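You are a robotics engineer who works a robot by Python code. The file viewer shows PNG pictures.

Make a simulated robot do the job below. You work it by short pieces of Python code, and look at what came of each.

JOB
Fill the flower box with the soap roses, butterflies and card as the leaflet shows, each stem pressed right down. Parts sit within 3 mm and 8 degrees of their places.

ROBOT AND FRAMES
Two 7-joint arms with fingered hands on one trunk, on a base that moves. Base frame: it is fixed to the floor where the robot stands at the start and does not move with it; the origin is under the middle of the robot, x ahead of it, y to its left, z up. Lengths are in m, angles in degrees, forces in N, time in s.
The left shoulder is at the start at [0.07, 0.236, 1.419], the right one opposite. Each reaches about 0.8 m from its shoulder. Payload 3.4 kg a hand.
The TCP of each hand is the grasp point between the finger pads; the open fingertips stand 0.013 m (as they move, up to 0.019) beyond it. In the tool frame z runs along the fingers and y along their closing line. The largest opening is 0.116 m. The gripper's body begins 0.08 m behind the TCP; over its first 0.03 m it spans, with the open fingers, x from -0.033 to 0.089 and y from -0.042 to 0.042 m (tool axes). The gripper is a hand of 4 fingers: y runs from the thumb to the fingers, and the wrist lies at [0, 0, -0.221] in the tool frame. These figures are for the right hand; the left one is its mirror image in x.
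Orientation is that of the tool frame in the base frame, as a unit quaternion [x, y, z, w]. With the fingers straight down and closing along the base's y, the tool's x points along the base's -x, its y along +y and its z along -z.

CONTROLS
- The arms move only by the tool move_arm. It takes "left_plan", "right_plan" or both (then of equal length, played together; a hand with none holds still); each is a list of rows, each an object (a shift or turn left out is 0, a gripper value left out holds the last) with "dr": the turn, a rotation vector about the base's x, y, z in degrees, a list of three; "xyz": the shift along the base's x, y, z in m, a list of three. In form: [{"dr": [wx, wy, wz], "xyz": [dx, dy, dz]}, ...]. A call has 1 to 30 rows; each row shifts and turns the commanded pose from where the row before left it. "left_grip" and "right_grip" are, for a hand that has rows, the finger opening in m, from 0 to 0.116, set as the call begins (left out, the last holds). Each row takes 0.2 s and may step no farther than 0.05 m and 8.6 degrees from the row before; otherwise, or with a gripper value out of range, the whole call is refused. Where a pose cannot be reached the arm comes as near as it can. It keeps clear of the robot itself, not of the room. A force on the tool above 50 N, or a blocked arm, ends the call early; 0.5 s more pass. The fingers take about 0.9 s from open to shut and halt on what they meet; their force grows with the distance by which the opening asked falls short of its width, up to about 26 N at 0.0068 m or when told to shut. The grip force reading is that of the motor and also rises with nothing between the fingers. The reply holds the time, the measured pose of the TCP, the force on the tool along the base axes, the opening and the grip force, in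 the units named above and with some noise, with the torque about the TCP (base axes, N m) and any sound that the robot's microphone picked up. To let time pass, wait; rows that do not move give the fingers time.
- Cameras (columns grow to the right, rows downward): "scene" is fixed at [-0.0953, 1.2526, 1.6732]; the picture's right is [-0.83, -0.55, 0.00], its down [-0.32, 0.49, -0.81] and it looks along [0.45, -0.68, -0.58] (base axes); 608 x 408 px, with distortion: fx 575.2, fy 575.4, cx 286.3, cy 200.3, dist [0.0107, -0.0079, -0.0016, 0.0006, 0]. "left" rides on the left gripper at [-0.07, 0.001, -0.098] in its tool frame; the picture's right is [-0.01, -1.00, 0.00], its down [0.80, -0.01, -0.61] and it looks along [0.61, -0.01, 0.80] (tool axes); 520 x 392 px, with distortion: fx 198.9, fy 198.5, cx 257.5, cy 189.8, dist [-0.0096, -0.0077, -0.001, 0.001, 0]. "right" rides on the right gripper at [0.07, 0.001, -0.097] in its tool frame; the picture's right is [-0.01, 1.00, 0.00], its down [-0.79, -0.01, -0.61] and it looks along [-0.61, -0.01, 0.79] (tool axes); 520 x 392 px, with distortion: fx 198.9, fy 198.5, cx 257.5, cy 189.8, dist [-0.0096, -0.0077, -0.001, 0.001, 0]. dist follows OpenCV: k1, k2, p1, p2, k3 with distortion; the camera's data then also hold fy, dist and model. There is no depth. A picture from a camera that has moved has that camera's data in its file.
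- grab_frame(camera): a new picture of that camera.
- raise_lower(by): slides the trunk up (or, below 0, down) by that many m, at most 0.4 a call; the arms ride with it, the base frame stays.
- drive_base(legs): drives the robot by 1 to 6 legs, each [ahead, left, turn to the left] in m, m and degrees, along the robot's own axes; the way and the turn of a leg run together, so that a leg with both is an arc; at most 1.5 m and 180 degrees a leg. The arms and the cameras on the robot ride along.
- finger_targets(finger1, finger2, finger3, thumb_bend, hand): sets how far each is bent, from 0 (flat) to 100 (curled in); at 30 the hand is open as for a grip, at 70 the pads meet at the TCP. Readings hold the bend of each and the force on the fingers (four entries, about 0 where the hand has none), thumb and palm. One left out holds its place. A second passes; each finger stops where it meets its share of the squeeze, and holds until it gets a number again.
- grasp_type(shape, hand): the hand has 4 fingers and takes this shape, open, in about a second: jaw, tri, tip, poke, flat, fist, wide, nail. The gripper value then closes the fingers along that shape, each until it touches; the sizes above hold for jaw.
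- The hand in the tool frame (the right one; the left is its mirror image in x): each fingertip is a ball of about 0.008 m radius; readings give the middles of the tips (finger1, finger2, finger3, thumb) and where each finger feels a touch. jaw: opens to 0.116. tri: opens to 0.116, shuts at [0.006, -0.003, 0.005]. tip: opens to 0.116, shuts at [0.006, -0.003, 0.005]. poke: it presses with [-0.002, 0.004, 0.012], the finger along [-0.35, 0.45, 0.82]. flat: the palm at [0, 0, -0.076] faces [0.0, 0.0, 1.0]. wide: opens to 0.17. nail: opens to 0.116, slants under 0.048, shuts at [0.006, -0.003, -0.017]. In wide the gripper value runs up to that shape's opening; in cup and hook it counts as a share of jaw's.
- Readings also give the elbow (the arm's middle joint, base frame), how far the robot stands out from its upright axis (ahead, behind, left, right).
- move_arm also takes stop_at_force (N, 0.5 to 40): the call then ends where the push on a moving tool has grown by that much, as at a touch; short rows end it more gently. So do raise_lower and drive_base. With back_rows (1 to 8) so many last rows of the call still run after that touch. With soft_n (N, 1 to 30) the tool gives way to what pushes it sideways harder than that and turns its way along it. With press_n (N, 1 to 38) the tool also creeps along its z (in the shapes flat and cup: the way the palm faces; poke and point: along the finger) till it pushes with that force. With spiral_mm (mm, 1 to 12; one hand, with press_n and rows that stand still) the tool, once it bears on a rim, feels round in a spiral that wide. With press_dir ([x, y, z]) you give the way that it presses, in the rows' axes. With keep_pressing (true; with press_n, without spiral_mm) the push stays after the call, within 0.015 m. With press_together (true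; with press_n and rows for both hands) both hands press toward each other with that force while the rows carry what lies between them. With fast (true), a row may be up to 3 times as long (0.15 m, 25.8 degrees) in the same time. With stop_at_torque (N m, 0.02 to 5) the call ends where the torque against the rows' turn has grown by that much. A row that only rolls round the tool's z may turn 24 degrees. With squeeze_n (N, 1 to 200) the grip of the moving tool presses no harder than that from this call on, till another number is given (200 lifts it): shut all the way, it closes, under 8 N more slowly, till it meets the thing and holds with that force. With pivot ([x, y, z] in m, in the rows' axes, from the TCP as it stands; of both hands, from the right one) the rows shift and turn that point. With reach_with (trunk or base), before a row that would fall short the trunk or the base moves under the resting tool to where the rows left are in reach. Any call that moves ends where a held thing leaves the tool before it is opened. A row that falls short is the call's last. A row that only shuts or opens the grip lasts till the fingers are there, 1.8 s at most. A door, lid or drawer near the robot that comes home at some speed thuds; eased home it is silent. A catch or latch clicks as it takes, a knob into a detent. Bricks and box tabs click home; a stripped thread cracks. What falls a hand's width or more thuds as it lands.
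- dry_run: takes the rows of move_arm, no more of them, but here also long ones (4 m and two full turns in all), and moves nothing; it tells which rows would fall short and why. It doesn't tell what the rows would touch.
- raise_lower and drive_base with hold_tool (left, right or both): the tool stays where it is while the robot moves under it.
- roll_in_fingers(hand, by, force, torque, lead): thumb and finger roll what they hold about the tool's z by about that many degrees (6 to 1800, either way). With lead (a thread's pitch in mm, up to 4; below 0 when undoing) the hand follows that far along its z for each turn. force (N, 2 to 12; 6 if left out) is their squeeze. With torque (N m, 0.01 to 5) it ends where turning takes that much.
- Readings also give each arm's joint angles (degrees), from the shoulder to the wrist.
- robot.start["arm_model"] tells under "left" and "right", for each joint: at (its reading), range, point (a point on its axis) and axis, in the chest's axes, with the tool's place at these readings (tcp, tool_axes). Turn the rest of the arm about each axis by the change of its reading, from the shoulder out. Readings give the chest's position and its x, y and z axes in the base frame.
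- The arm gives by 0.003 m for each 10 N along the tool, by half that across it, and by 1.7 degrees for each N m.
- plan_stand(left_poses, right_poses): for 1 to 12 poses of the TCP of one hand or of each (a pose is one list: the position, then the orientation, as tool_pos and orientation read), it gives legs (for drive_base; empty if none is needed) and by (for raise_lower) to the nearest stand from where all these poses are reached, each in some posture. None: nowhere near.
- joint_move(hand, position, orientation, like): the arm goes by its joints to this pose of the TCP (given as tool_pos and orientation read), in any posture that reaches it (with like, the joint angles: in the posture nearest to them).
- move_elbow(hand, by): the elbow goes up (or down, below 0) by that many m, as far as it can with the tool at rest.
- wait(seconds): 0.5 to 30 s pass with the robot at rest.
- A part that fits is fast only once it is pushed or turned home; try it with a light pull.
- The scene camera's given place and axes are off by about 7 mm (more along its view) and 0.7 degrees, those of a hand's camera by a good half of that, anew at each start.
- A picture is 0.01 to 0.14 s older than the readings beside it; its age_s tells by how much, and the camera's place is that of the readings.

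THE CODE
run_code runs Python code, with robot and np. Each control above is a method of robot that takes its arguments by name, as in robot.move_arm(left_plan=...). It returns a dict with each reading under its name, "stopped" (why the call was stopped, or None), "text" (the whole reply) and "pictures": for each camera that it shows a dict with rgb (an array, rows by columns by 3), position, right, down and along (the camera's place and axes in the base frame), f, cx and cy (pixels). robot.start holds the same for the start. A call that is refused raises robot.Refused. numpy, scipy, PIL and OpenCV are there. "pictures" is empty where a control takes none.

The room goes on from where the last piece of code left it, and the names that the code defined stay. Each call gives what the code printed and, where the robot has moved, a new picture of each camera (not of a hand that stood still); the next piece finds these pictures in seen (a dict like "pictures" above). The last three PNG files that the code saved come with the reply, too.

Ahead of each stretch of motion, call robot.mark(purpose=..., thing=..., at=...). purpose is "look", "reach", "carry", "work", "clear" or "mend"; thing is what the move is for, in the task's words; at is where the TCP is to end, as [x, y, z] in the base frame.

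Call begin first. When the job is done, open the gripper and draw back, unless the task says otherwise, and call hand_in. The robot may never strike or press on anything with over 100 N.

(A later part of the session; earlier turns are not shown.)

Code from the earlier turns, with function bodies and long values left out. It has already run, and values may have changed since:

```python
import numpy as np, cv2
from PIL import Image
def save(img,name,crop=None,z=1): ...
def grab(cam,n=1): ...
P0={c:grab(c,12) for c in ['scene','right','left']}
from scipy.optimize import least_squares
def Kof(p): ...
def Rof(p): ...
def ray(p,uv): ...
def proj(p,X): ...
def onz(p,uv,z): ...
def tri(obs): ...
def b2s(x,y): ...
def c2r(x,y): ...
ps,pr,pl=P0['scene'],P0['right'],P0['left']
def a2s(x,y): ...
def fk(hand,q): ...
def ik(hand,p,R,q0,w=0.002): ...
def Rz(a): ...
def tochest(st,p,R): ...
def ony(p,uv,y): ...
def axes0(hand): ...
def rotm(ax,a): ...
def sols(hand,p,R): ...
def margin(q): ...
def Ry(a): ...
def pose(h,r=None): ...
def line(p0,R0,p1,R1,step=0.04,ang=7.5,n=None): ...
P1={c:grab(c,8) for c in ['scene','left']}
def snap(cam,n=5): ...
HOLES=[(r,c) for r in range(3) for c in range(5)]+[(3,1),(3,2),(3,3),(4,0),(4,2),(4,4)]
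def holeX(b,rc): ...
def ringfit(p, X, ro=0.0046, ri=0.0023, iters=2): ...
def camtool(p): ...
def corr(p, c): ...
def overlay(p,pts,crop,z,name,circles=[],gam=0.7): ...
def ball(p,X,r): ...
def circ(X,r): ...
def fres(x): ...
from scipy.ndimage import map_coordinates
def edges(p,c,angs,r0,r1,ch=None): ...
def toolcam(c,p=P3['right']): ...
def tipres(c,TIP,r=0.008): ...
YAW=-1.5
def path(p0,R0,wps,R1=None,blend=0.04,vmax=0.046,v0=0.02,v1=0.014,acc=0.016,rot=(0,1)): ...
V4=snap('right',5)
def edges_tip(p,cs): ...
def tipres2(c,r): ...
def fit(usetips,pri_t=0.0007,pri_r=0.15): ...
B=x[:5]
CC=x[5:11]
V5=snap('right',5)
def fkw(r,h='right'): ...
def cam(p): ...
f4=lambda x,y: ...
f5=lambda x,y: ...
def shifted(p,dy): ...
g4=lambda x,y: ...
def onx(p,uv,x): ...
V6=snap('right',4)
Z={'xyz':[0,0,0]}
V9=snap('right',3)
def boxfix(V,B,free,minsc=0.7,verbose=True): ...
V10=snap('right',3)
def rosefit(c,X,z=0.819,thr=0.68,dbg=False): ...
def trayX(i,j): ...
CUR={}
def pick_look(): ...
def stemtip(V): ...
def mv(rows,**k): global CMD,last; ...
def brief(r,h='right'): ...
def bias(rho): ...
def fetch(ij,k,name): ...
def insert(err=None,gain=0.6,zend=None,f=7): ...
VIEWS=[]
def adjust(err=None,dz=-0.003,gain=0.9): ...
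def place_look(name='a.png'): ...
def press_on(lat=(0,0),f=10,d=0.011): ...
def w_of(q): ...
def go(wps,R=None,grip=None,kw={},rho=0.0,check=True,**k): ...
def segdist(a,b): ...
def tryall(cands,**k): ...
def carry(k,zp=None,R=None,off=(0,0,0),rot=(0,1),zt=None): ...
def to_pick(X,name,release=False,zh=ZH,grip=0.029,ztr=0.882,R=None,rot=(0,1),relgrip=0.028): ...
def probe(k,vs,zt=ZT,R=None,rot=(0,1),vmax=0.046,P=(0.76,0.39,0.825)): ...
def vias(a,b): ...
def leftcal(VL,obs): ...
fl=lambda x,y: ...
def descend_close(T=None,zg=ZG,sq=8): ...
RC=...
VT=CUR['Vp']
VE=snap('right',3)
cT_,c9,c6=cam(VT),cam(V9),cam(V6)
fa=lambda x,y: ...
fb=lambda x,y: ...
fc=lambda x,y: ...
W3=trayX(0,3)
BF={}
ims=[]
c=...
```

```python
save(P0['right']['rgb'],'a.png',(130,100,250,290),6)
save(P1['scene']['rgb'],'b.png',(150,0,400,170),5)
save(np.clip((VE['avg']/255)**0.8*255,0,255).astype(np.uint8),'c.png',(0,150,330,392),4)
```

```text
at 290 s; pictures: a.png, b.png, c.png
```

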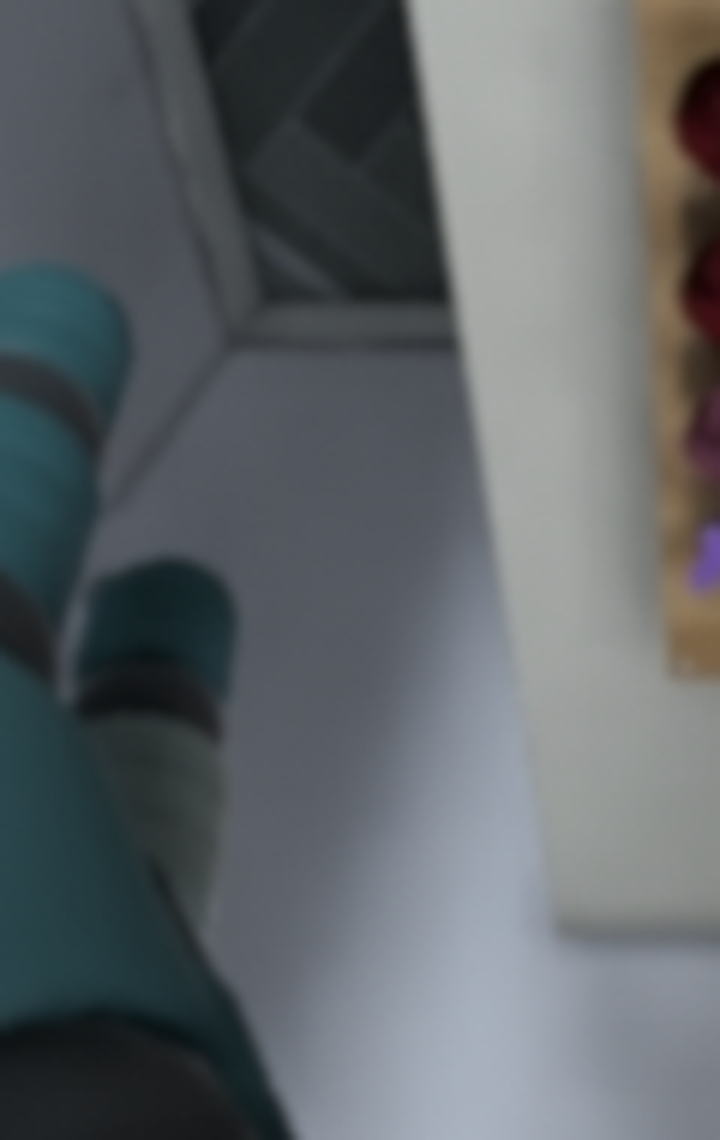

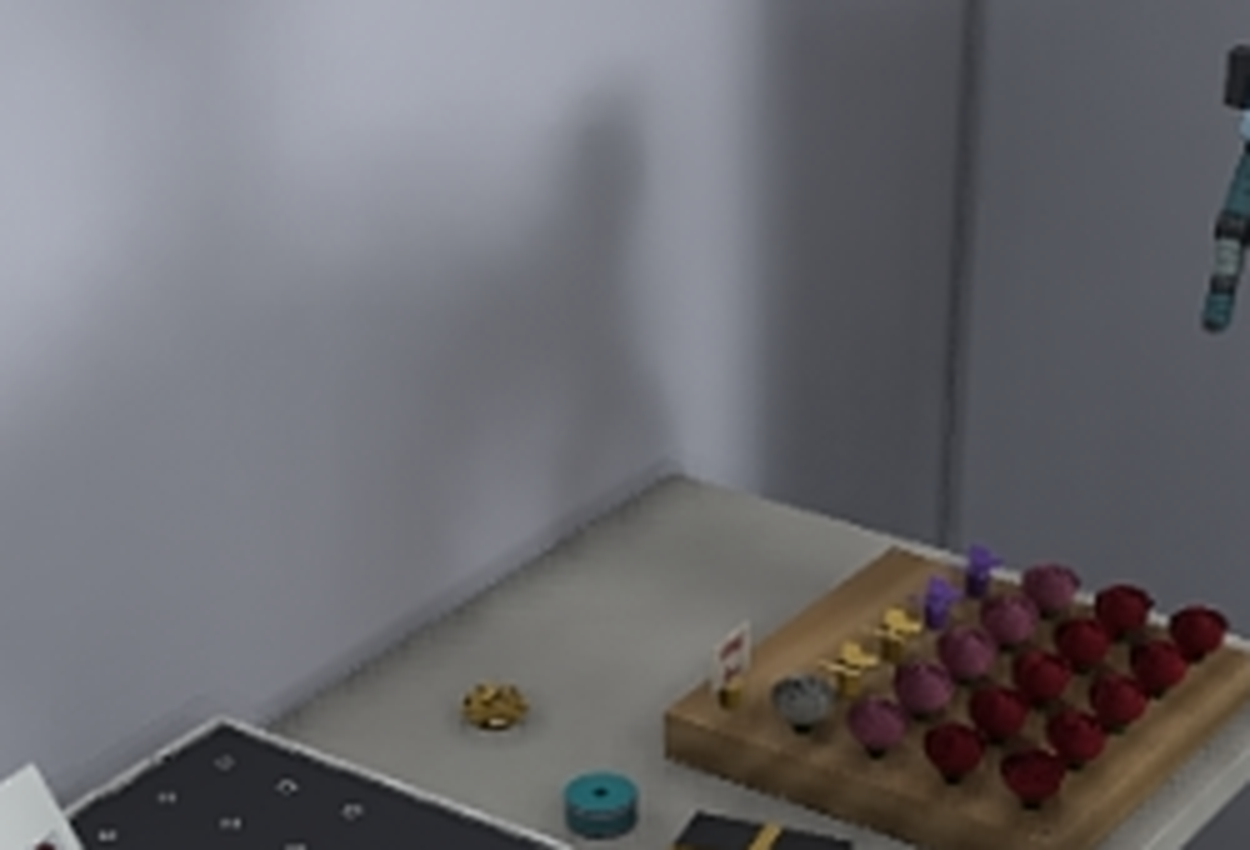

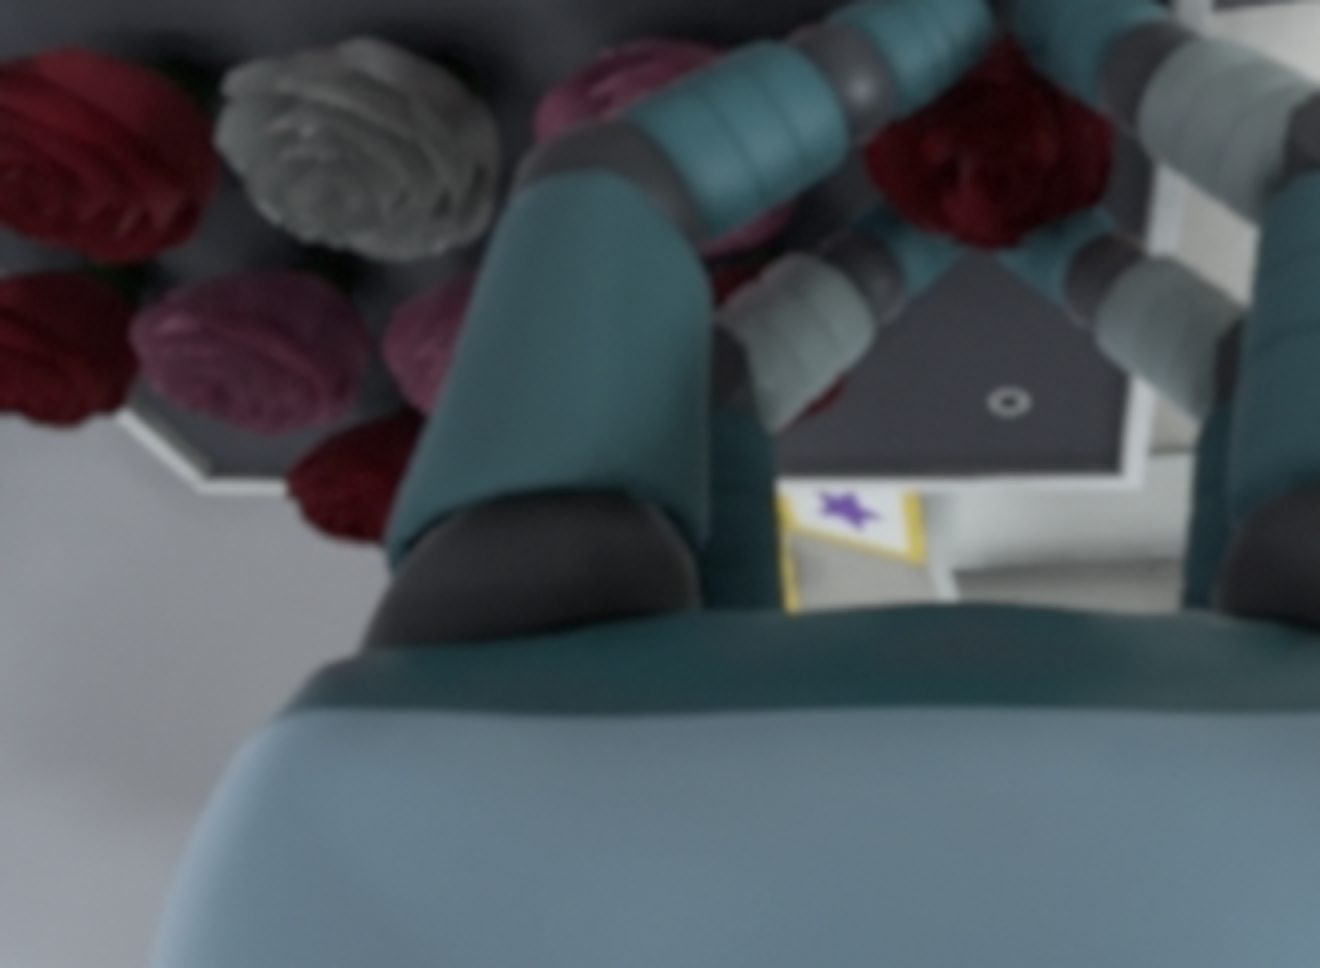

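```python
c0=corr(P0['right'],CC)
fw=lambda x,y:np.array([x,y])/6+[129.5,99.5]
print('skirting foot',onz(c0,[fw(264,302),fw(445,302)],0))
for z in (0.07,0.08,0.1): print('skirting top',z,onz(c0,[fw(228,347),fw(455,347)],z))
print('table far edge',onz(c0,[fw(560,935),fw(715,935),[300,256]],0.757))
# corner line: vertical line seen by scene and right camera
d1=ray(c0,fw(115,510))[0];d2=ray(ps,np.array([955,400])/5+[149.5,-.5])[0]
t=np.linalg.solve(np.array([d1[:2],-d2[:2]]).T,(ps['position']-c0['position'])[:2]);print('corner',c0['position']+t[0]*d1)
d1=ray(P1['left'],[327,40])[0]
t=np.linalg.solve(np.array([d1[:2],-d2[:2]]).T,(ps['position']-P1['left']['position'])[:2]);print('corner',P1['left']['position']+t[0]*d1)
print('box holes in this frame',onz(c0,[c2r(830,787),c2r(1075,783)],0.8124), holeX(B,(0,4)),holeX(B,(0,0)))
```

```text
skirting foot [[ 0.9683 -0.8034  0.    ]
 [ 0.9714 -0.6121  0.    ]]
skirting top 0.07 [[ 0.9836 -0.8213  0.07  ]
 [ 0.9873 -0.5901  0.07  ]]
skirting top 0.08 [[ 0.9783 -0.8162  0.08  ]
 [ 0.9819 -0.5872  0.08  ]]
skirting top 0.1 [[ 0.9677 -0.8061  0.1   ]
 [ 0.9712 -0.5814  0.1   ]]
table far edge [[ 0.9913 -0.3938  0.757 ]
 [ 0.9929 -0.3065  0.757 ]
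 [ 1.0005 -0.1322  0.757 ]]
corner [ 0.998  -0.83    0.3319]
corner [ 1.0075 -0.8482  0.7876]
box holes in this frame [[0.9287 0.1689 0.8124]
 [0.9333 0.363  0.8124]] [0.933  0.1726 0.8124] [0.9379 0.3685 0.8124]
at 290 s; pictures: none, as the robot has not moved
```

```python
X=trayX(0,1)
to_pick(X-RC@np.array([0.006,-0.003,0]),'yellow butterfly',release=True,R=RC,zh=0.862,ztr=0.89)
CUR['X']=X
last=robot.grasp_type(shape='tip',hand='right');brief(last);print(last['right_fingertips'],last['right_bend'])
VB0=snap('right',4)
save(VB0['rgb'],'a.png',None,2.5)
```

```text
t 291.2 p [0.7405 0.2758 0.8321] E [-0.6  1.2 -0.2] rot [ 0.   0.3 88.8] F [0.3, 0.4, 0.5] gap 0.0285 ff [0.0, 0.0, 0.0, 0.0, 0.0, 0.1] []
t 295.2 p [ 0.6781 -0.1186  0.8644] E [ 0.8  2.4 -1.9] rot [ 0.1 -0.1 88.4] F [0.6, 0.7, 0.2] gap 0.0282 ff [0.0, 0.0, 0.0, 0.1, 0.1, 0.0] []
   q [ 30. 131. -79. 112. -63.  44.  -6.]
t 296.1 p [ 0.6783 -0.1185  0.8645] E [ 0.6  2.3 -2. ] rot [ 0.  -0.3 88.4] F [-0.1, -0.5, -0.2] gap 0.1143 ff [0.0, 0.0, 0.1, 0.0, 0.0, 0.0] []
[[0.0195, 0.065, 0.0049], [-0.0184, 0.0637, 0.0048], [-0.0198, -0.0652, 0.0046], [0.0185, -0.0647, 0.0042]] [31.0, 31.0, 31.0, 31.0]
at 296 s; pictures: scene, right, a.png
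```

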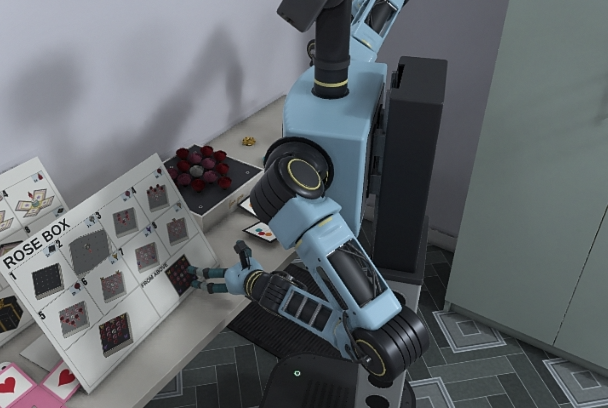

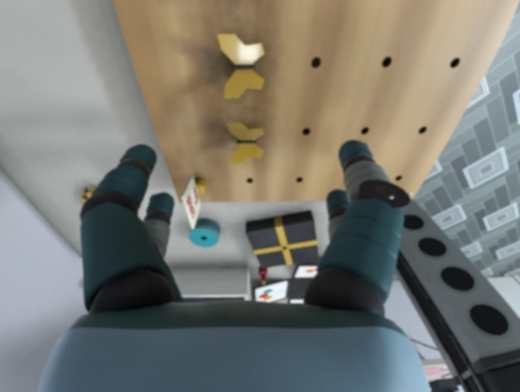

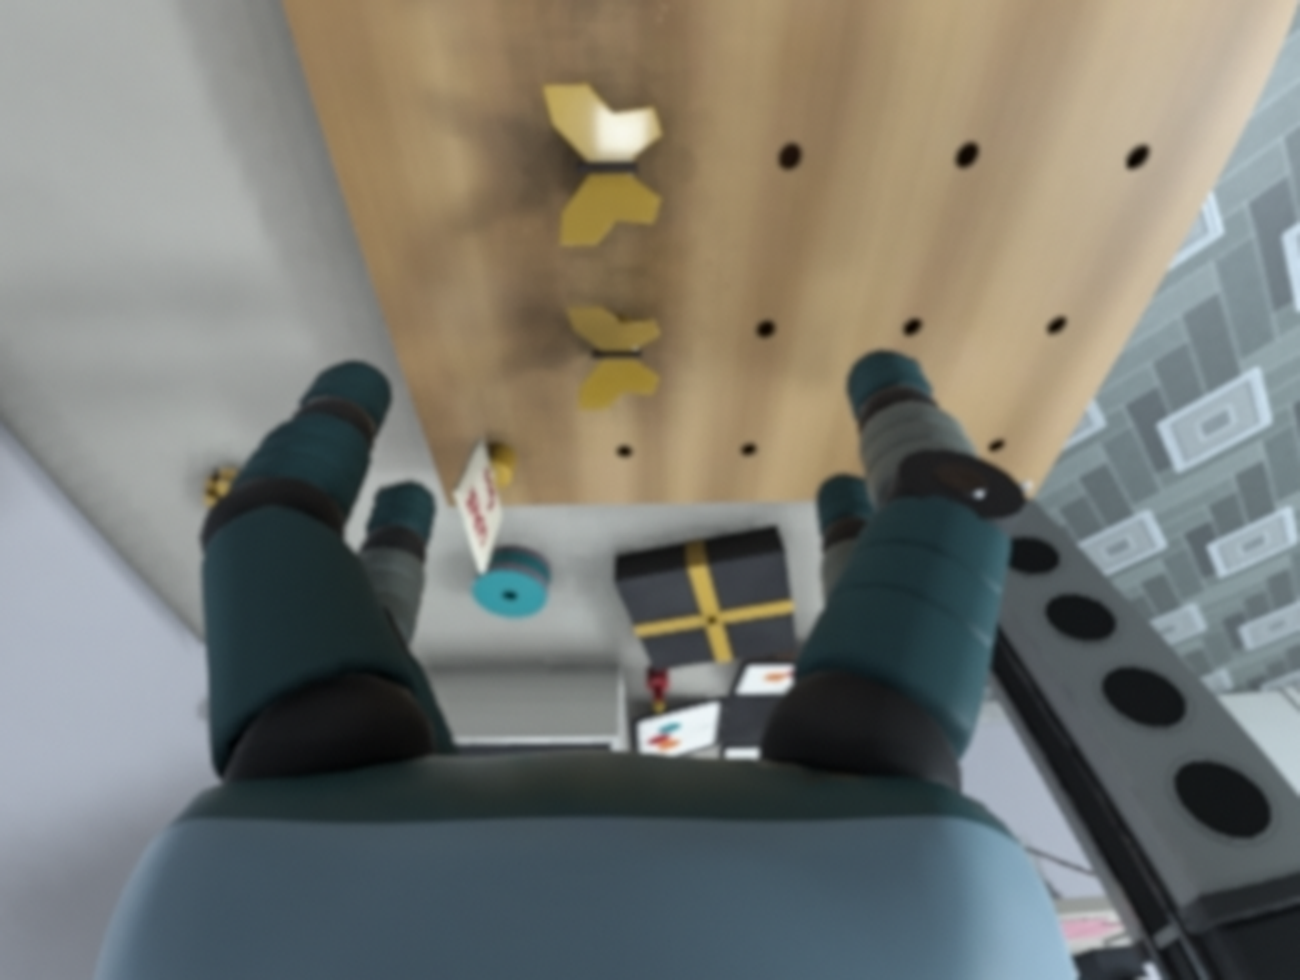

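```python
mv([Z],right_grip=0.028);print(last['right_fingertips'],last['right_bend'])
VB1=snap('right',4)
save(VB1['rgb'],'a.png',(60,0,460,320),3.5)
```

```text
t 298.3 p [ 0.6783 -0.1185  0.8645] E [ 0.6  2.3 -2. ] rot [ 0.  -0.3 88.4] F [0.2, 0.6, -1.1] gap 0.0275 ff [0.0, 0.0, 0.0, 0.0, 0.0, 0.0] []
[[0.0196, 0.0207, 0.0043], [-0.0191, 0.0208, 0.004], [-0.0191, -0.0207, 0.0042], [0.0181, -0.0223, 0.005]] [61.0, 61.0, 61.0, 60.0]
at 298 s; pictures: scene, right, a.png
```

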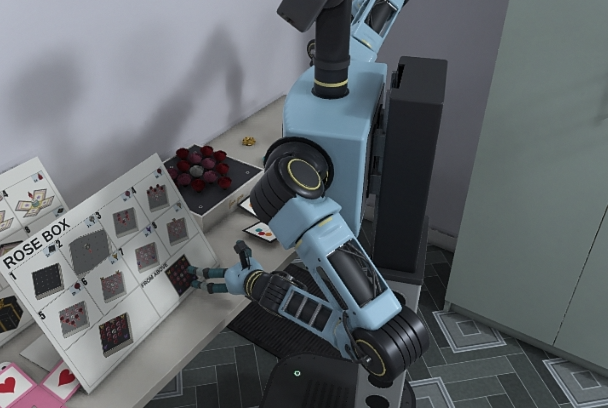

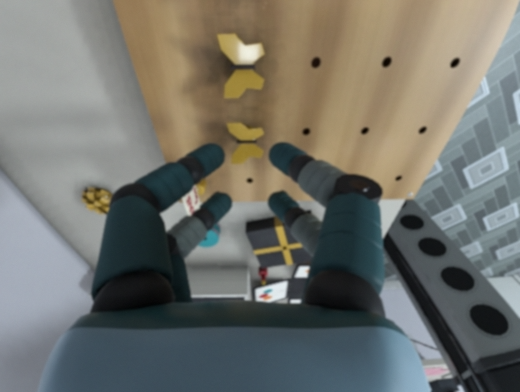

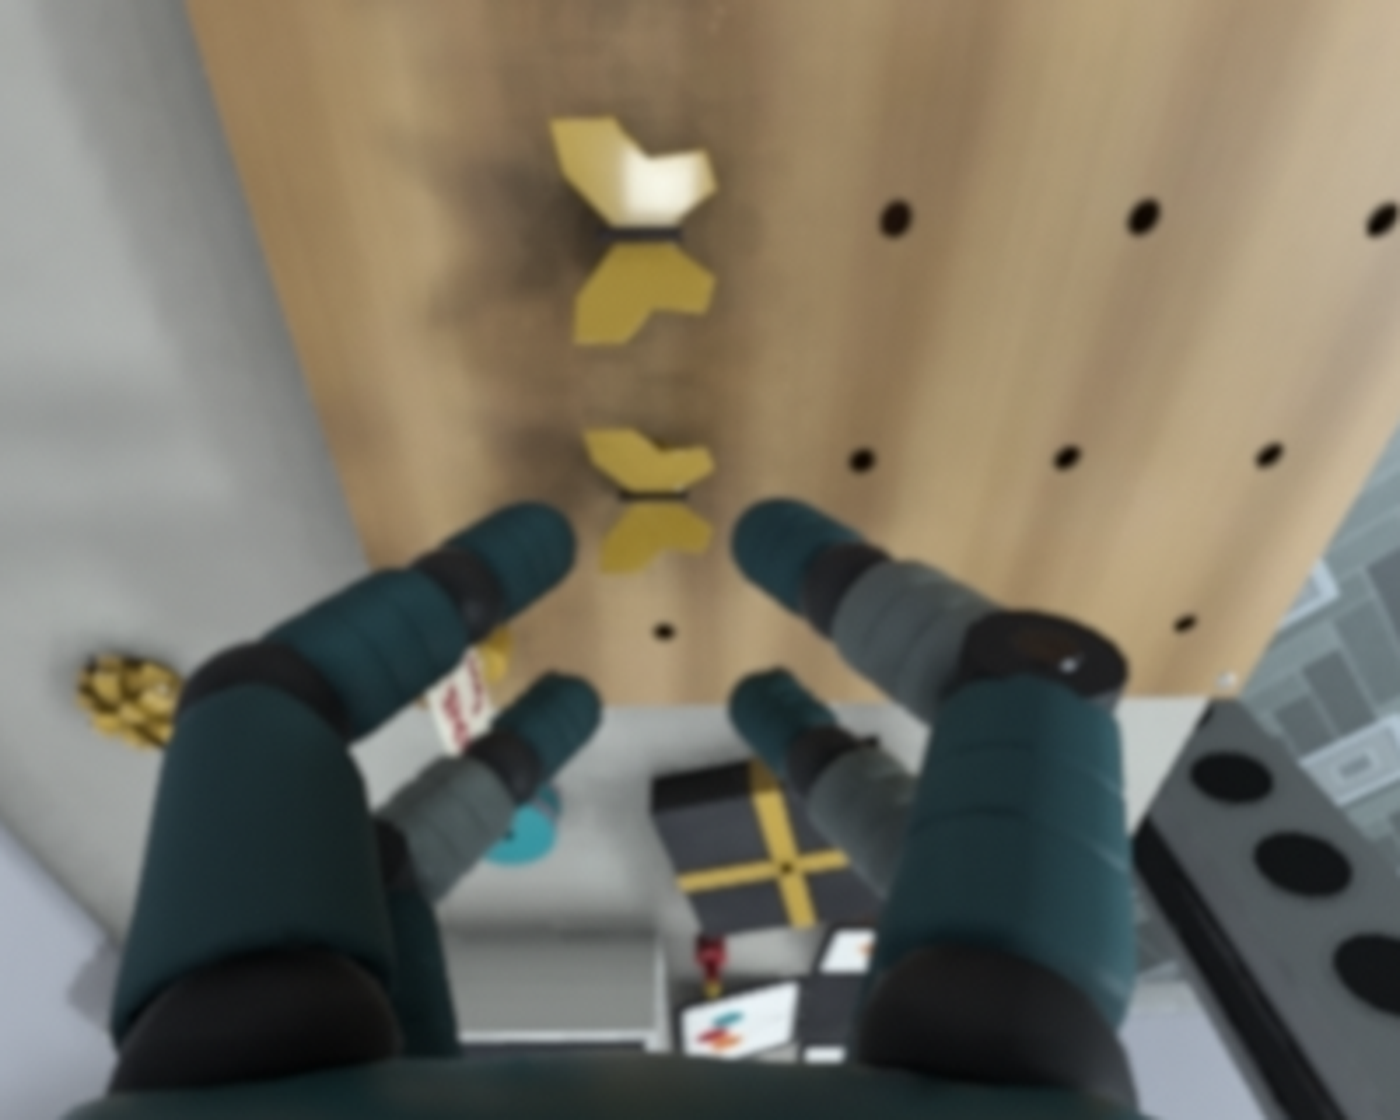

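```python
def blobfit(c,X,r=0.0026):
    X=np.array(X,float);gray=c['avg'].mean(2).astype(np.float32);n=51;s=0.0004;ax=(np.arange(n)-n//2)*s
    for it in range(2):
        gx,gy=np.meshgrid(ax,ax,indexing='ij');W=np.stack([X[0]+gx,X[1]+gy,np.full_like(gx,X[2])],-1)
        uv=proj(c,W.reshape(-1,3)).reshape(n,n,2).astype(np.float32)
        pt=cv2.remap(gray,uv[...,0],uv[...,1],cv2.INTER_CUBIC,borderMode=cv2.BORDER_REPLICATE)
        m=29;a=(np.arange(m)-m//2)*s;T=cv2.GaussianBlur((np.hypot(*np.meshgrid(a,a))>r).astype(np.float32),(0,0),2.0)
        cc=cv2.matchTemplate(pt,T,cv2.TM_CCOEFF_NORMED);i,j=np.unravel_index(cc.argmax(),cc.shape)
        if not(0<i<cc.shape[0]-1 and 0<j<cc.shape[1]-1): return None
        di=0.5*(cc[i-1,j]-cc[i+1,j])/(cc[i-1,j]-2*cc[i,j]+cc[i+1,j]);dj=0.5*(cc[i,j-1]-cc[i,j+1])/(cc[i,j-1]-2*cc[i,j]+cc[i,j+1])
        X=X+np.array([(i+di-cc.shape[0]//2)*s,(j+dj-cc.shape[1]//2)*s,0])
    return (X,proj(c,X)[0]) if cc[i,j]>0.88 else None
EMPTY=[(i,j) for i in (1,2,3) for j in range(5)]+[(0,0)]
def trayfix(V):
    c=cam(V);ob=[]
    for ij in EMPTY:
        X=trayX(*ij)+[0,0,0.794];uv=proj(c,X)[0]
        if not(10<uv[0]<510 and 10<uv[1]<295): continue
        r=blobfit(c,X)
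        if r: ob.append((ij,r[1]))
    s=least_squares(lambda x:np.r_[np.concatenate([proj(c,trayX(*ij)+[x[0],x[1],0.794+x[2]])[0]-uv for ij,uv in ob])/0.25,x[2]/0.001],[0,0,0])
    print('tray holes',len(ob),'off',np.round(s.x*1000,1),'rms px',round(np.sqrt(np.mean(s.fun**2))*0.25,2));return s.x
trayfix(VB0);d=trayfix(VB1);trayfix(VT)
c=cam(VB1);fz=lambda x,y:np.array([x,y])/3.5+[59.5,-.5]
for j,(u1,u2) in {1:((618,496),(690,495)),2:((596,235),(684,234))}.items():
    P=onz(c,[fz(*u1),fz(*u2)],0.8145);print(j,np.round((P.mean(0)-trayX(0,j))[:2]*1000,1),np.degrees(np.arctan2(*(P[0]-P[1])[1::-1])))
# rim height
print('rim',tri([(cam(V4),f4(1018,224)),(cam(V5),np.array([467.5,152.5]))]),tri([(cam(V4),f4(1018,224)),(cam(V9),np.array([478,157.]))]))
Vs=VIEWS[3][0] if False else [v for v,f in VIEWS if abs(v['tcp'][0]-0.9355)<0.001][0]
q=toolcam(CC);q['avg']=Vs['avg']
L=[np.array([[0.019,y,z] for z in np.linspace(-0.04,0.012,5)]) for y in (0.01,0.02,0.03,0.04,0.05,-0.01,-0.02,-0.03,-0.04,-0.05)]+[np.array([[0.019,y,z] for y in np.linspace(-0.06,0.06,5)]) for z in (0.005,-0.005,-0.015,-0.025)]
overlay(q,[],(130,120,380,230),6,'a.png',L,gam=0.55);
```

```text
tray holes 9 off [-0.8 -1.1 -1.2] rms px 0.11
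tray holes 8 off [-0.8 -1.1 -1.2] rms px 0.11
tray holes 6 off [-0.3  0.8 -0.4] rms px 0.11
1 [-1.  -2.2] -1.610143683037866
2 [-0.8 -1.2] -1.8350631250629228
rim (array([0.7007, 0.1426, 0.8179]), [array([-0.6,  0.9]), array([ 0.8, -0.7])]) (array([0.7003, 0.1413, 0.8212]), [array([-0.6,  1. ]), array([ 0.9, -0.8])])
at 298 s; pictures: a.png
```

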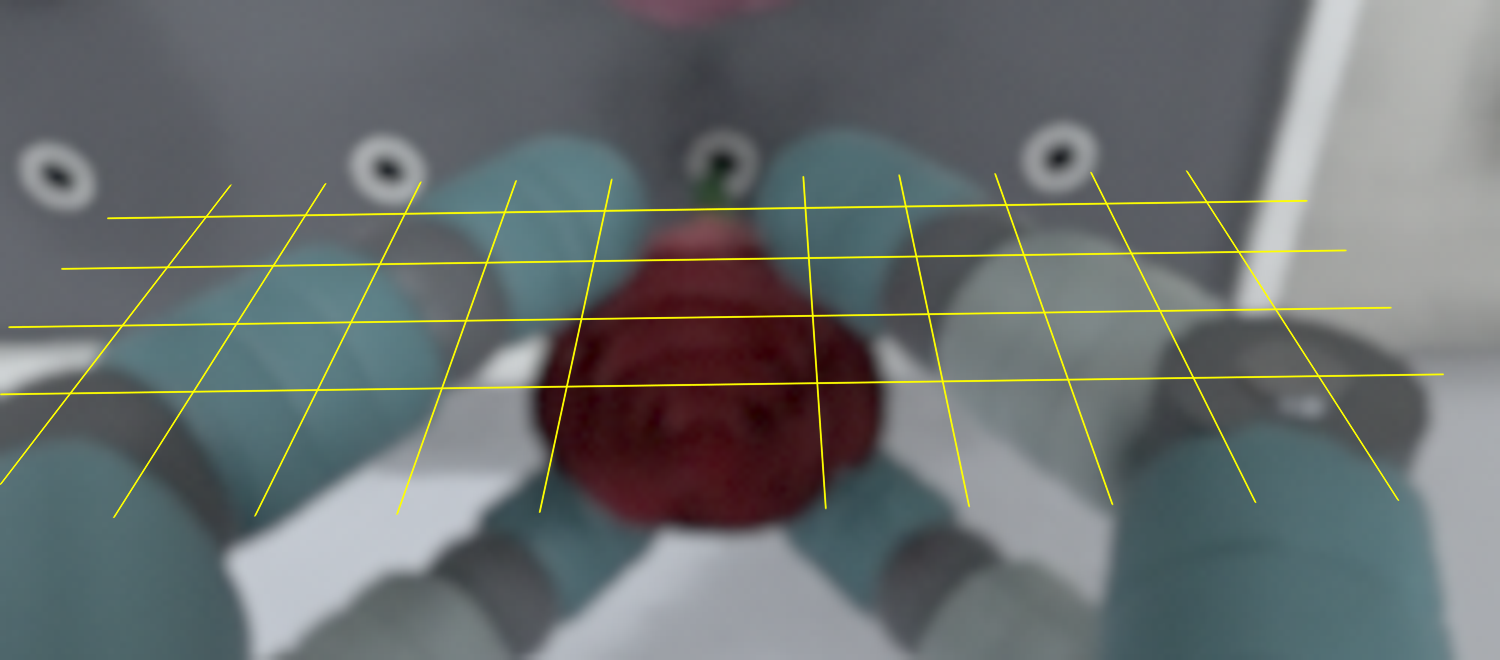

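```python
def findv(x,y): return [v for v,f in VIEWS if np.hypot(v['tcp'][0]-x,v['tcp'][1]-y)<0.004][0]
Va,Vb=findv(0.8412,0.3701),findv(0.7876,0.2748)
def rimline(V,h,side=1):
    c=cam(V);o=boxfix(V,B,HOLES,minsc=0.8,verbose=False);d=np.mean([a[2] for a in o],0)
    g=c['avg'].mean(2);res=[]
    for xx in np.linspace(-0.02,0.02,5)+(c['tcp'][0]-0.04-B[0]):
        yy=np.arange(0.115,0.15,0.0002)*side
        W=np.array([B[0]+d[0],B[1]+d[1],h])+(Rz(B[3])@np.stack([np.full_like(yy,xx),yy,0*yy])).T
        u=proj(c,W);v=map_coordinates(g,[u[:,1],u[:,0]],order=1);gr=np.gradient(v)
        i=gr.argmax();j=i+gr[i:].argmin();res.append((yy[i],yy[j]))
    return np.median(res,0)
for h in (0.8124,0.815,0.818,0.821): print(h,rimline(Va,h),rimline(Vb,h))
save(Vb['rgb'],'a.png',(380,0,520,140),7);save(Va['rgb'],'b.png',(230,0,370,140),7)
```

```text
0.8124 [0.1282 0.1346] [0.131  0.1372]
0.815 [0.128  0.1344] [0.1292 0.1352]
0.818 [0.1274 0.1336] [0.1266 0.1326]
0.821 [0.127 0.133] [0.1244 0.1302]
at 298 s; pictures: a.png, b.png
```

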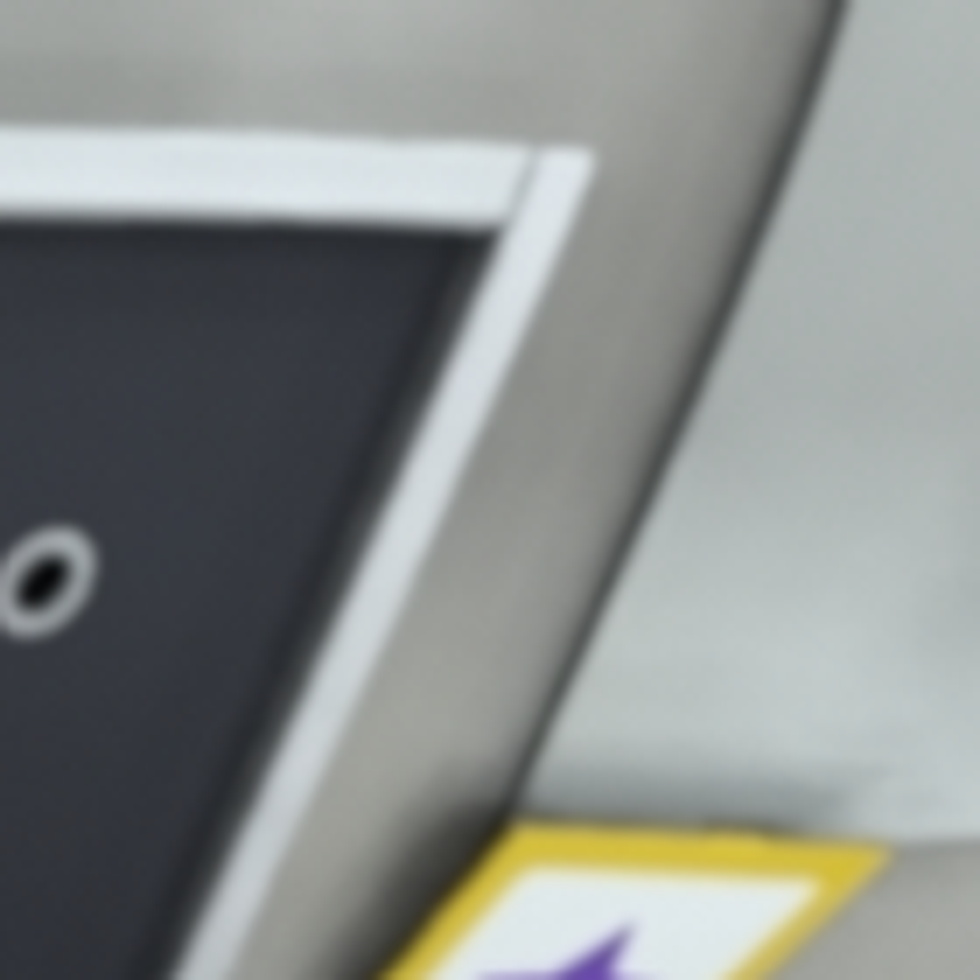

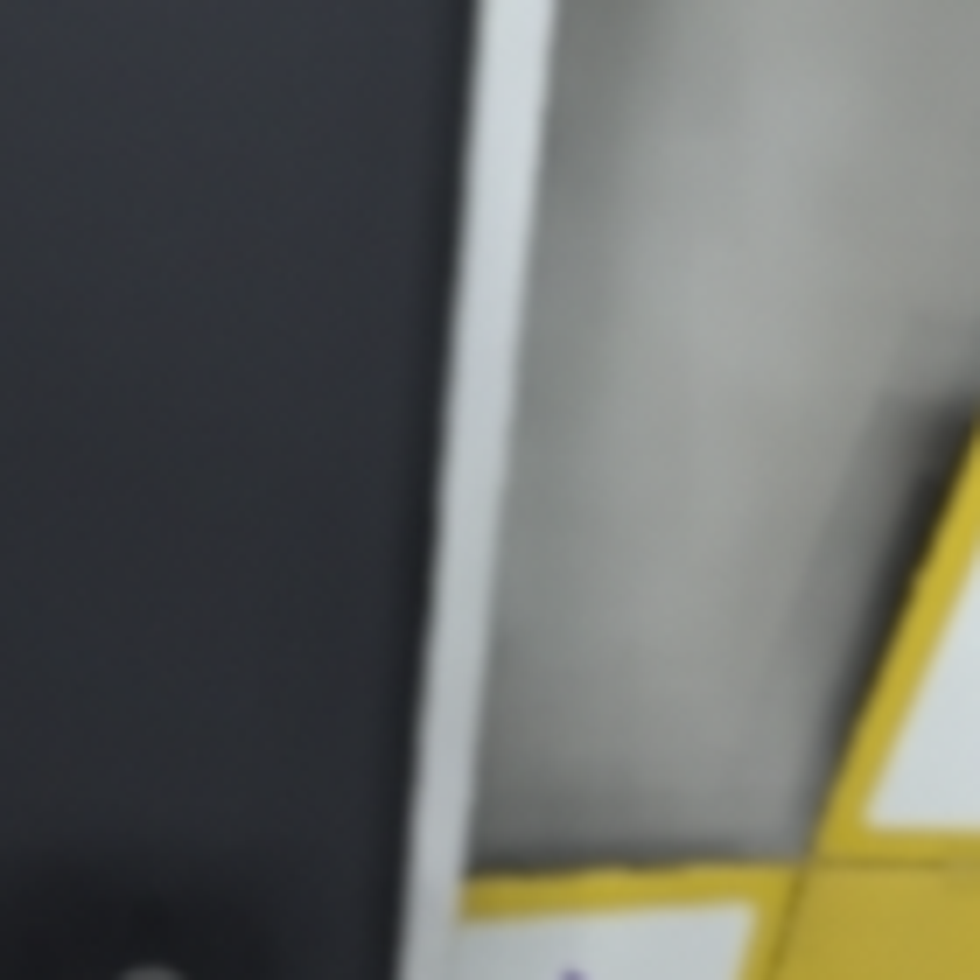

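```python
PA=np.array([0.019,0,0]);PB=np.array([-0.019,0,0])
def tcp_for(P,pair,z):
    t=np.array(P)-RC@pair;return np.array([t[0],t[1],z])
P=trayX(0,1)+[-0.0009,-0.0015,0]
robot.mark(purpose='reach',thing='yellow butterfly',at=tcp_for(P,PA,0.8135).tolist())
go([tcp_for(P,PA,0.837)],R=RC,grip=0.032,rho=0.5,v0=0.012,acc=0.006,v1=0.008)
def bfly_look(j,pair,name='a.png'):
    V=snap('right',4);d=trayfix(V);c=cam(V);P=trayX(0,j)+[d[0],d[1],0]
    pp=c['tcp']+c['Rt']@pair;print('pair - post',np.round((pp-P)[:2]*1000,1),'z',pp[2])
    body=np.array([P+Rz(YAW)@[s,0,0.814+d[2]+0.0006] for s in (-0.008,0.008)])
    tips=[P+Rz(YAW)@[0.0143,s*0.0177,0.8198+d[2]+0.0006] for s in (-1,1)]
    overlay(c,tips,(190,100,310,220),7,name,[body],gam=0.6)
    CUR.update(P=P,pair=pair,dz=d[2]+0.0006);return P
P=bfly_look(1,PA);print(last['right_fingertips'])
```

```text
t 299.3 p [ 0.6828 -0.1061  0.8379] E [-1.2  1.7 -1.7] rot [ 0.1 -0.1 88.2] F [-0.1, 0.1, -0.6] gap 0.0318 ff [0.1, 0.0, 0.0, 0.1, 0.1, 0.0] []
tray holes 8 off [ 0.5 -0.3 -2. ] rms px 0.18
pair - post [ 0. -1.] z 0.8378210202689298
[[0.0196, 0.0235, 0.0041], [-0.0196, 0.0238, 0.0056], [-0.0194, -0.0239, 0.0049], [0.0179, -0.0243, 0.006]]
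at 299 s; pictures: scene, right, a.png
```

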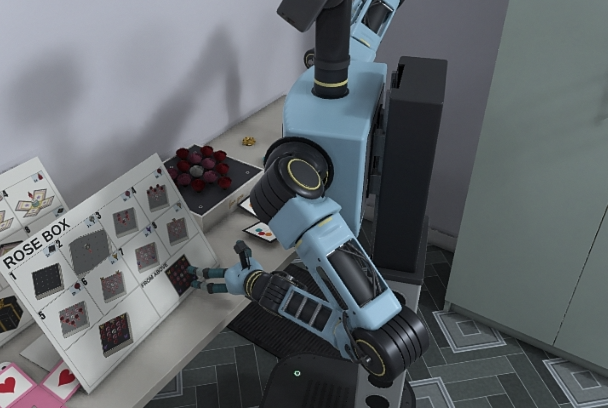

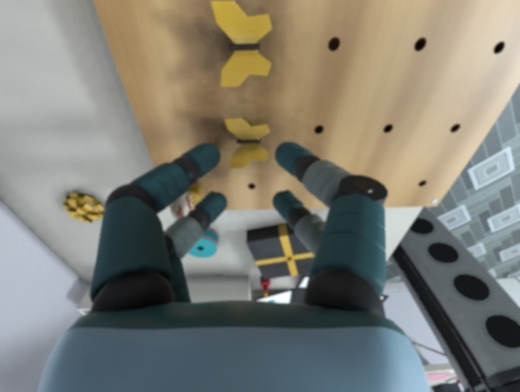

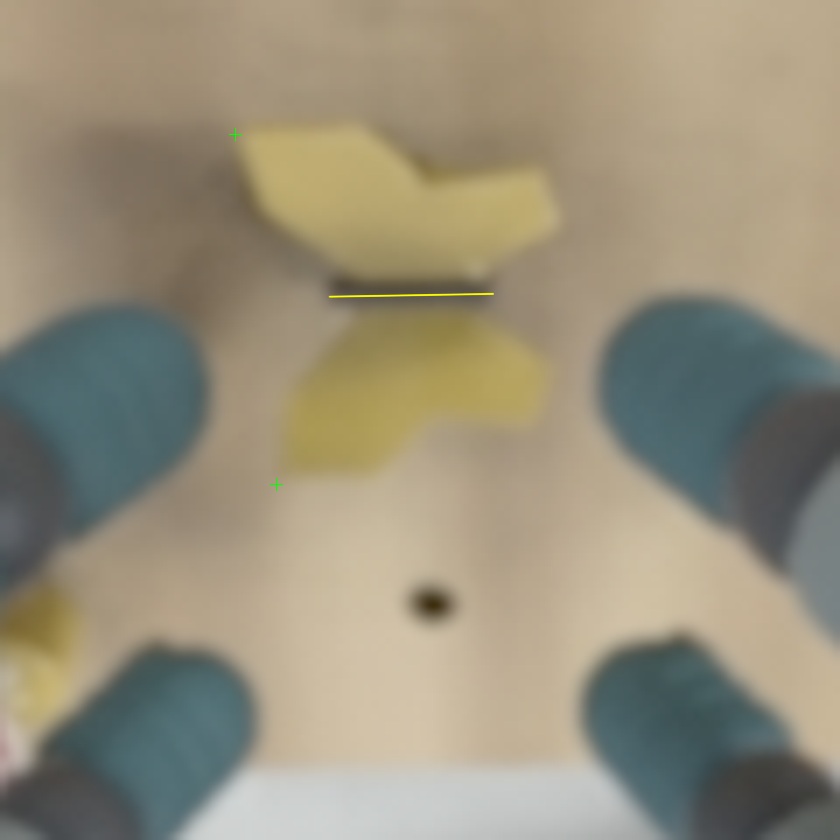

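```python
go([tcp_for(P,PB,0.835)],R=RC,grip=0.036,rho=0.7,v0=0.012,acc=0.006,v1=0.008)
P=bfly_look(1,PB);print(last['right_fingertips'])
c=cam(snap('right',2));overlay(c,[P+[0,0,0.8145]],(150,100,350,260),5,'a.png',gam=0.6);
```

```text
t 300.6 p [ 0.6813 -0.1427  0.8339] E [-0.4  1.3  0.1] rot [ 0.   0.3 88.7] F [0.2, 0.8, 0.1] gap 0.0351 ff [0.0, 0.0, 0.0, 0.0, 0.0, 0.0] []
tray holes 8 off [ 0.4 -1.6 -1.1] rms px 0.14
pair - post [-0.5  1.7] z 0.8339001539228449
[[0.0183, 0.0263, 0.0044], [-0.0191, 0.0267, 0.0053], [-0.0183, -0.0262, 0.0057], [0.0177, -0.0257, 0.0047]]
at 301 s; pictures: scene, right, a.png
```

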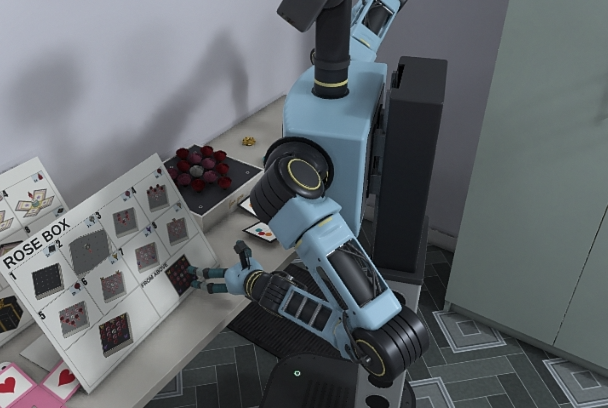

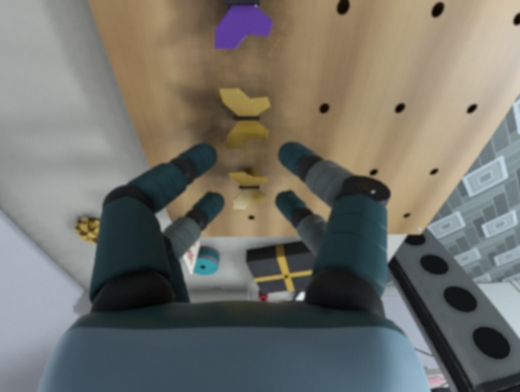

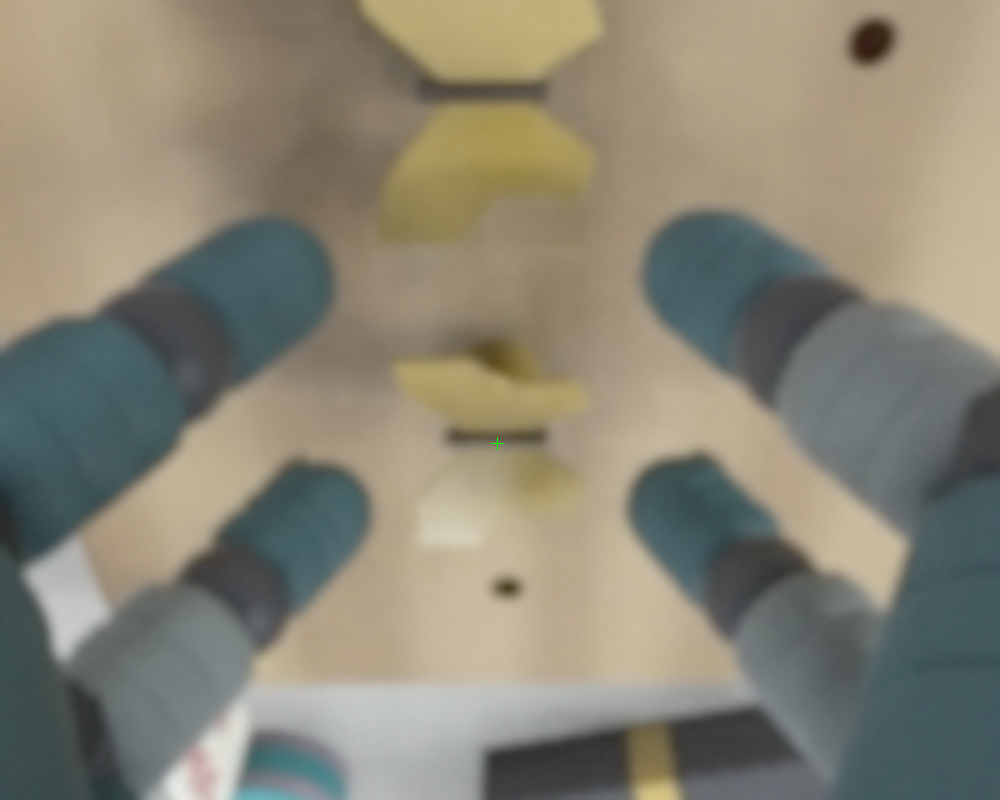

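```python
ZB=0.8135
def lower_to(P,pair,z,sq=20):
    p0,R0=pose('right');d=tcp_for(P,pair,z)-p0+bias(0.7)
    rows=[{'xyz':[d[0],d[1],d[2]*0.2]}]+[{'xyz':[0,0,d[2]*0.2]}]*4
    r=mv(rows,stop_at_force=3,squeeze_n=sq)
    if r['stopped']: raise Exception('touch on descent')
lower_to(P,PB,ZB+CUR['dz'])
def bfly_look(j,pair,name='a.png'):
    V=snap('right',4);d=trayfix(V);c=cam(V);P=trayX(0,j)+[d[0],d[1],0];dz=d[2]+0.0006
    pp=c['tcp']+c['Rt']@pair;print('pair - post',np.round((pp-P)[:2]*1000,1),'z',round(pp[2]-dz,4))
    body=np.array([P+Rz(YAW)@[s,0,0.814+dz] for s in (-0.008,0.008)])
    tips=[P+Rz(YAW)@[0.0143,s*0.0177,0.8198+dz] for s in (-1,1)]
    overlay(c,tips,(180,110,320,250),7,name,[body],gam=0.6)
    CUR.update(P=P,pair=pair,dz=dz,Vg=V);return P
P=bfly_look(1,PB)
```

```text
t 302.0 p [ 0.6823 -0.1437  0.8127] E [-1.   0.6  0.6] rot [ 0.   0.3 88.7] F [0.9, -0.3, 0.6] gap 0.0351 ff [0.1, 0.0, 0.0, 0.0, 0.1, 0.0] []
tray holes 7 off [ 0.  -0.1 -1.7] rms px 0.12
pair - post [ 1.  -0.8] z 0.8138
at 302 s; pictures: scene, right, a.png
```

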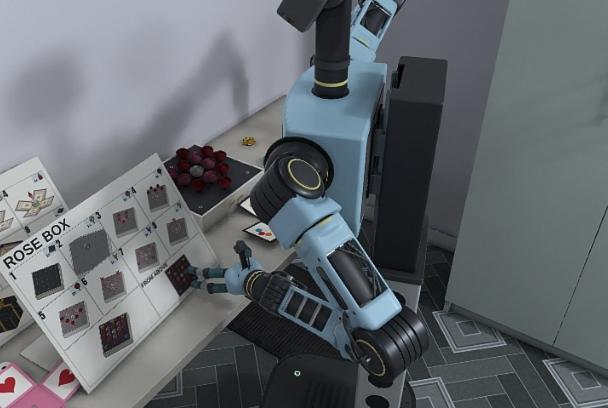

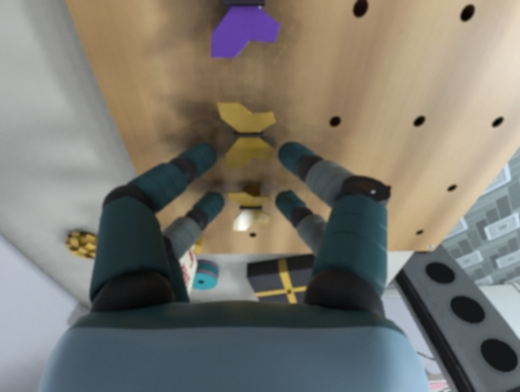

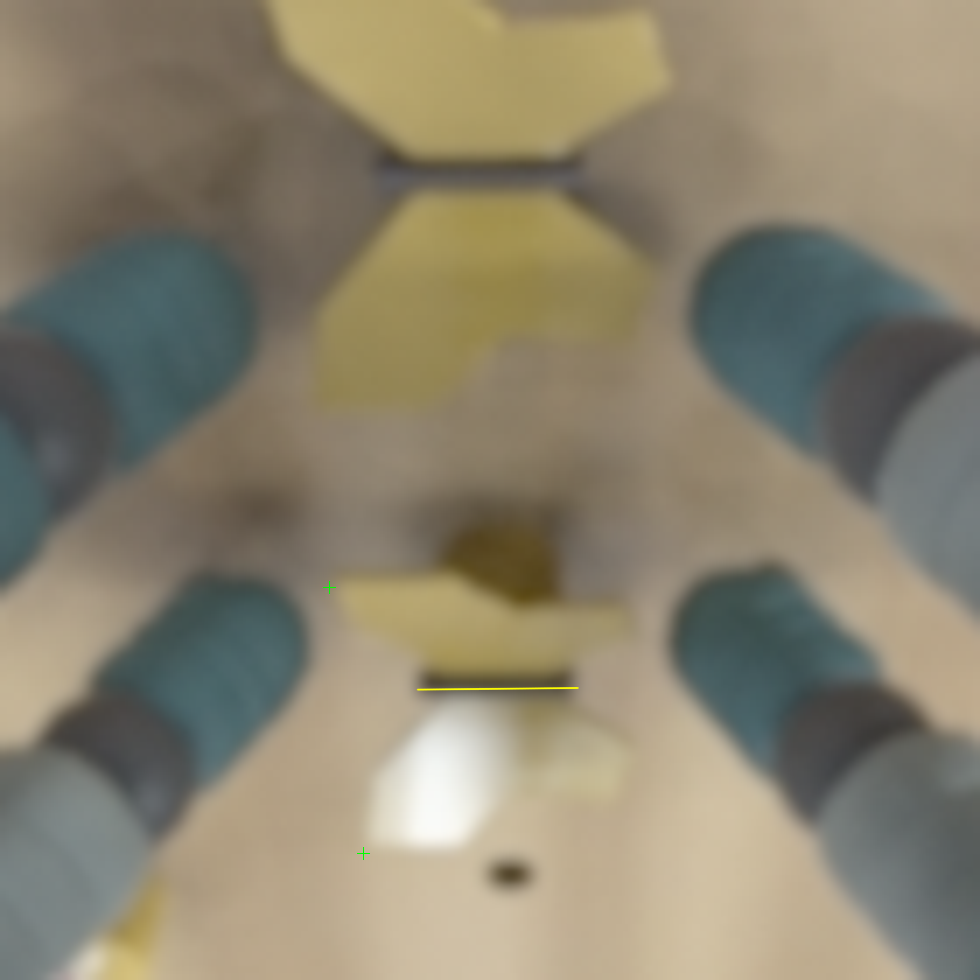

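```python
def ft(**k):
    global last
    last=robot.finger_targets(hand='right',**k);brief(last);print('   ',last['right_fingertips'],last['right_bend'],last.get('right_touch'),last['right_grip_force']);return last
ft(finger2=76,finger3=76)
CUR['grasp']=pose('right')[0]
P=bfly_look(1,PB)
```

```text
t 302.9 p [ 0.6825 -0.1436  0.813 ] E [-1.2  0.5  0.3] rot [ 0.   0.3 88.7] F [0.7, 0.3, -0.6] gap 0.0371 ff [0.0, 4.9, 5.2, 0.0, 0.0, 0.1] []
    [[0.0183, 0.0263, 0.0044], [-0.0185, 0.0125, 0.0014], [-0.0186, -0.0142, 0.0032], [0.0177, -0.0257, 0.0047]] [58.0, 68.0, 67.0, 58.0] [None, [-0.017, 0.007, 0.0027], [-0.0181, -0.0082, 0.0036], None] 4.8
tray holes 7 off [-0.3 -0.2 -0.8] rms px 0.09
pair - post [ 1.4 -0.6] z 0.8132
at 303 s; pictures: scene, a.png
```

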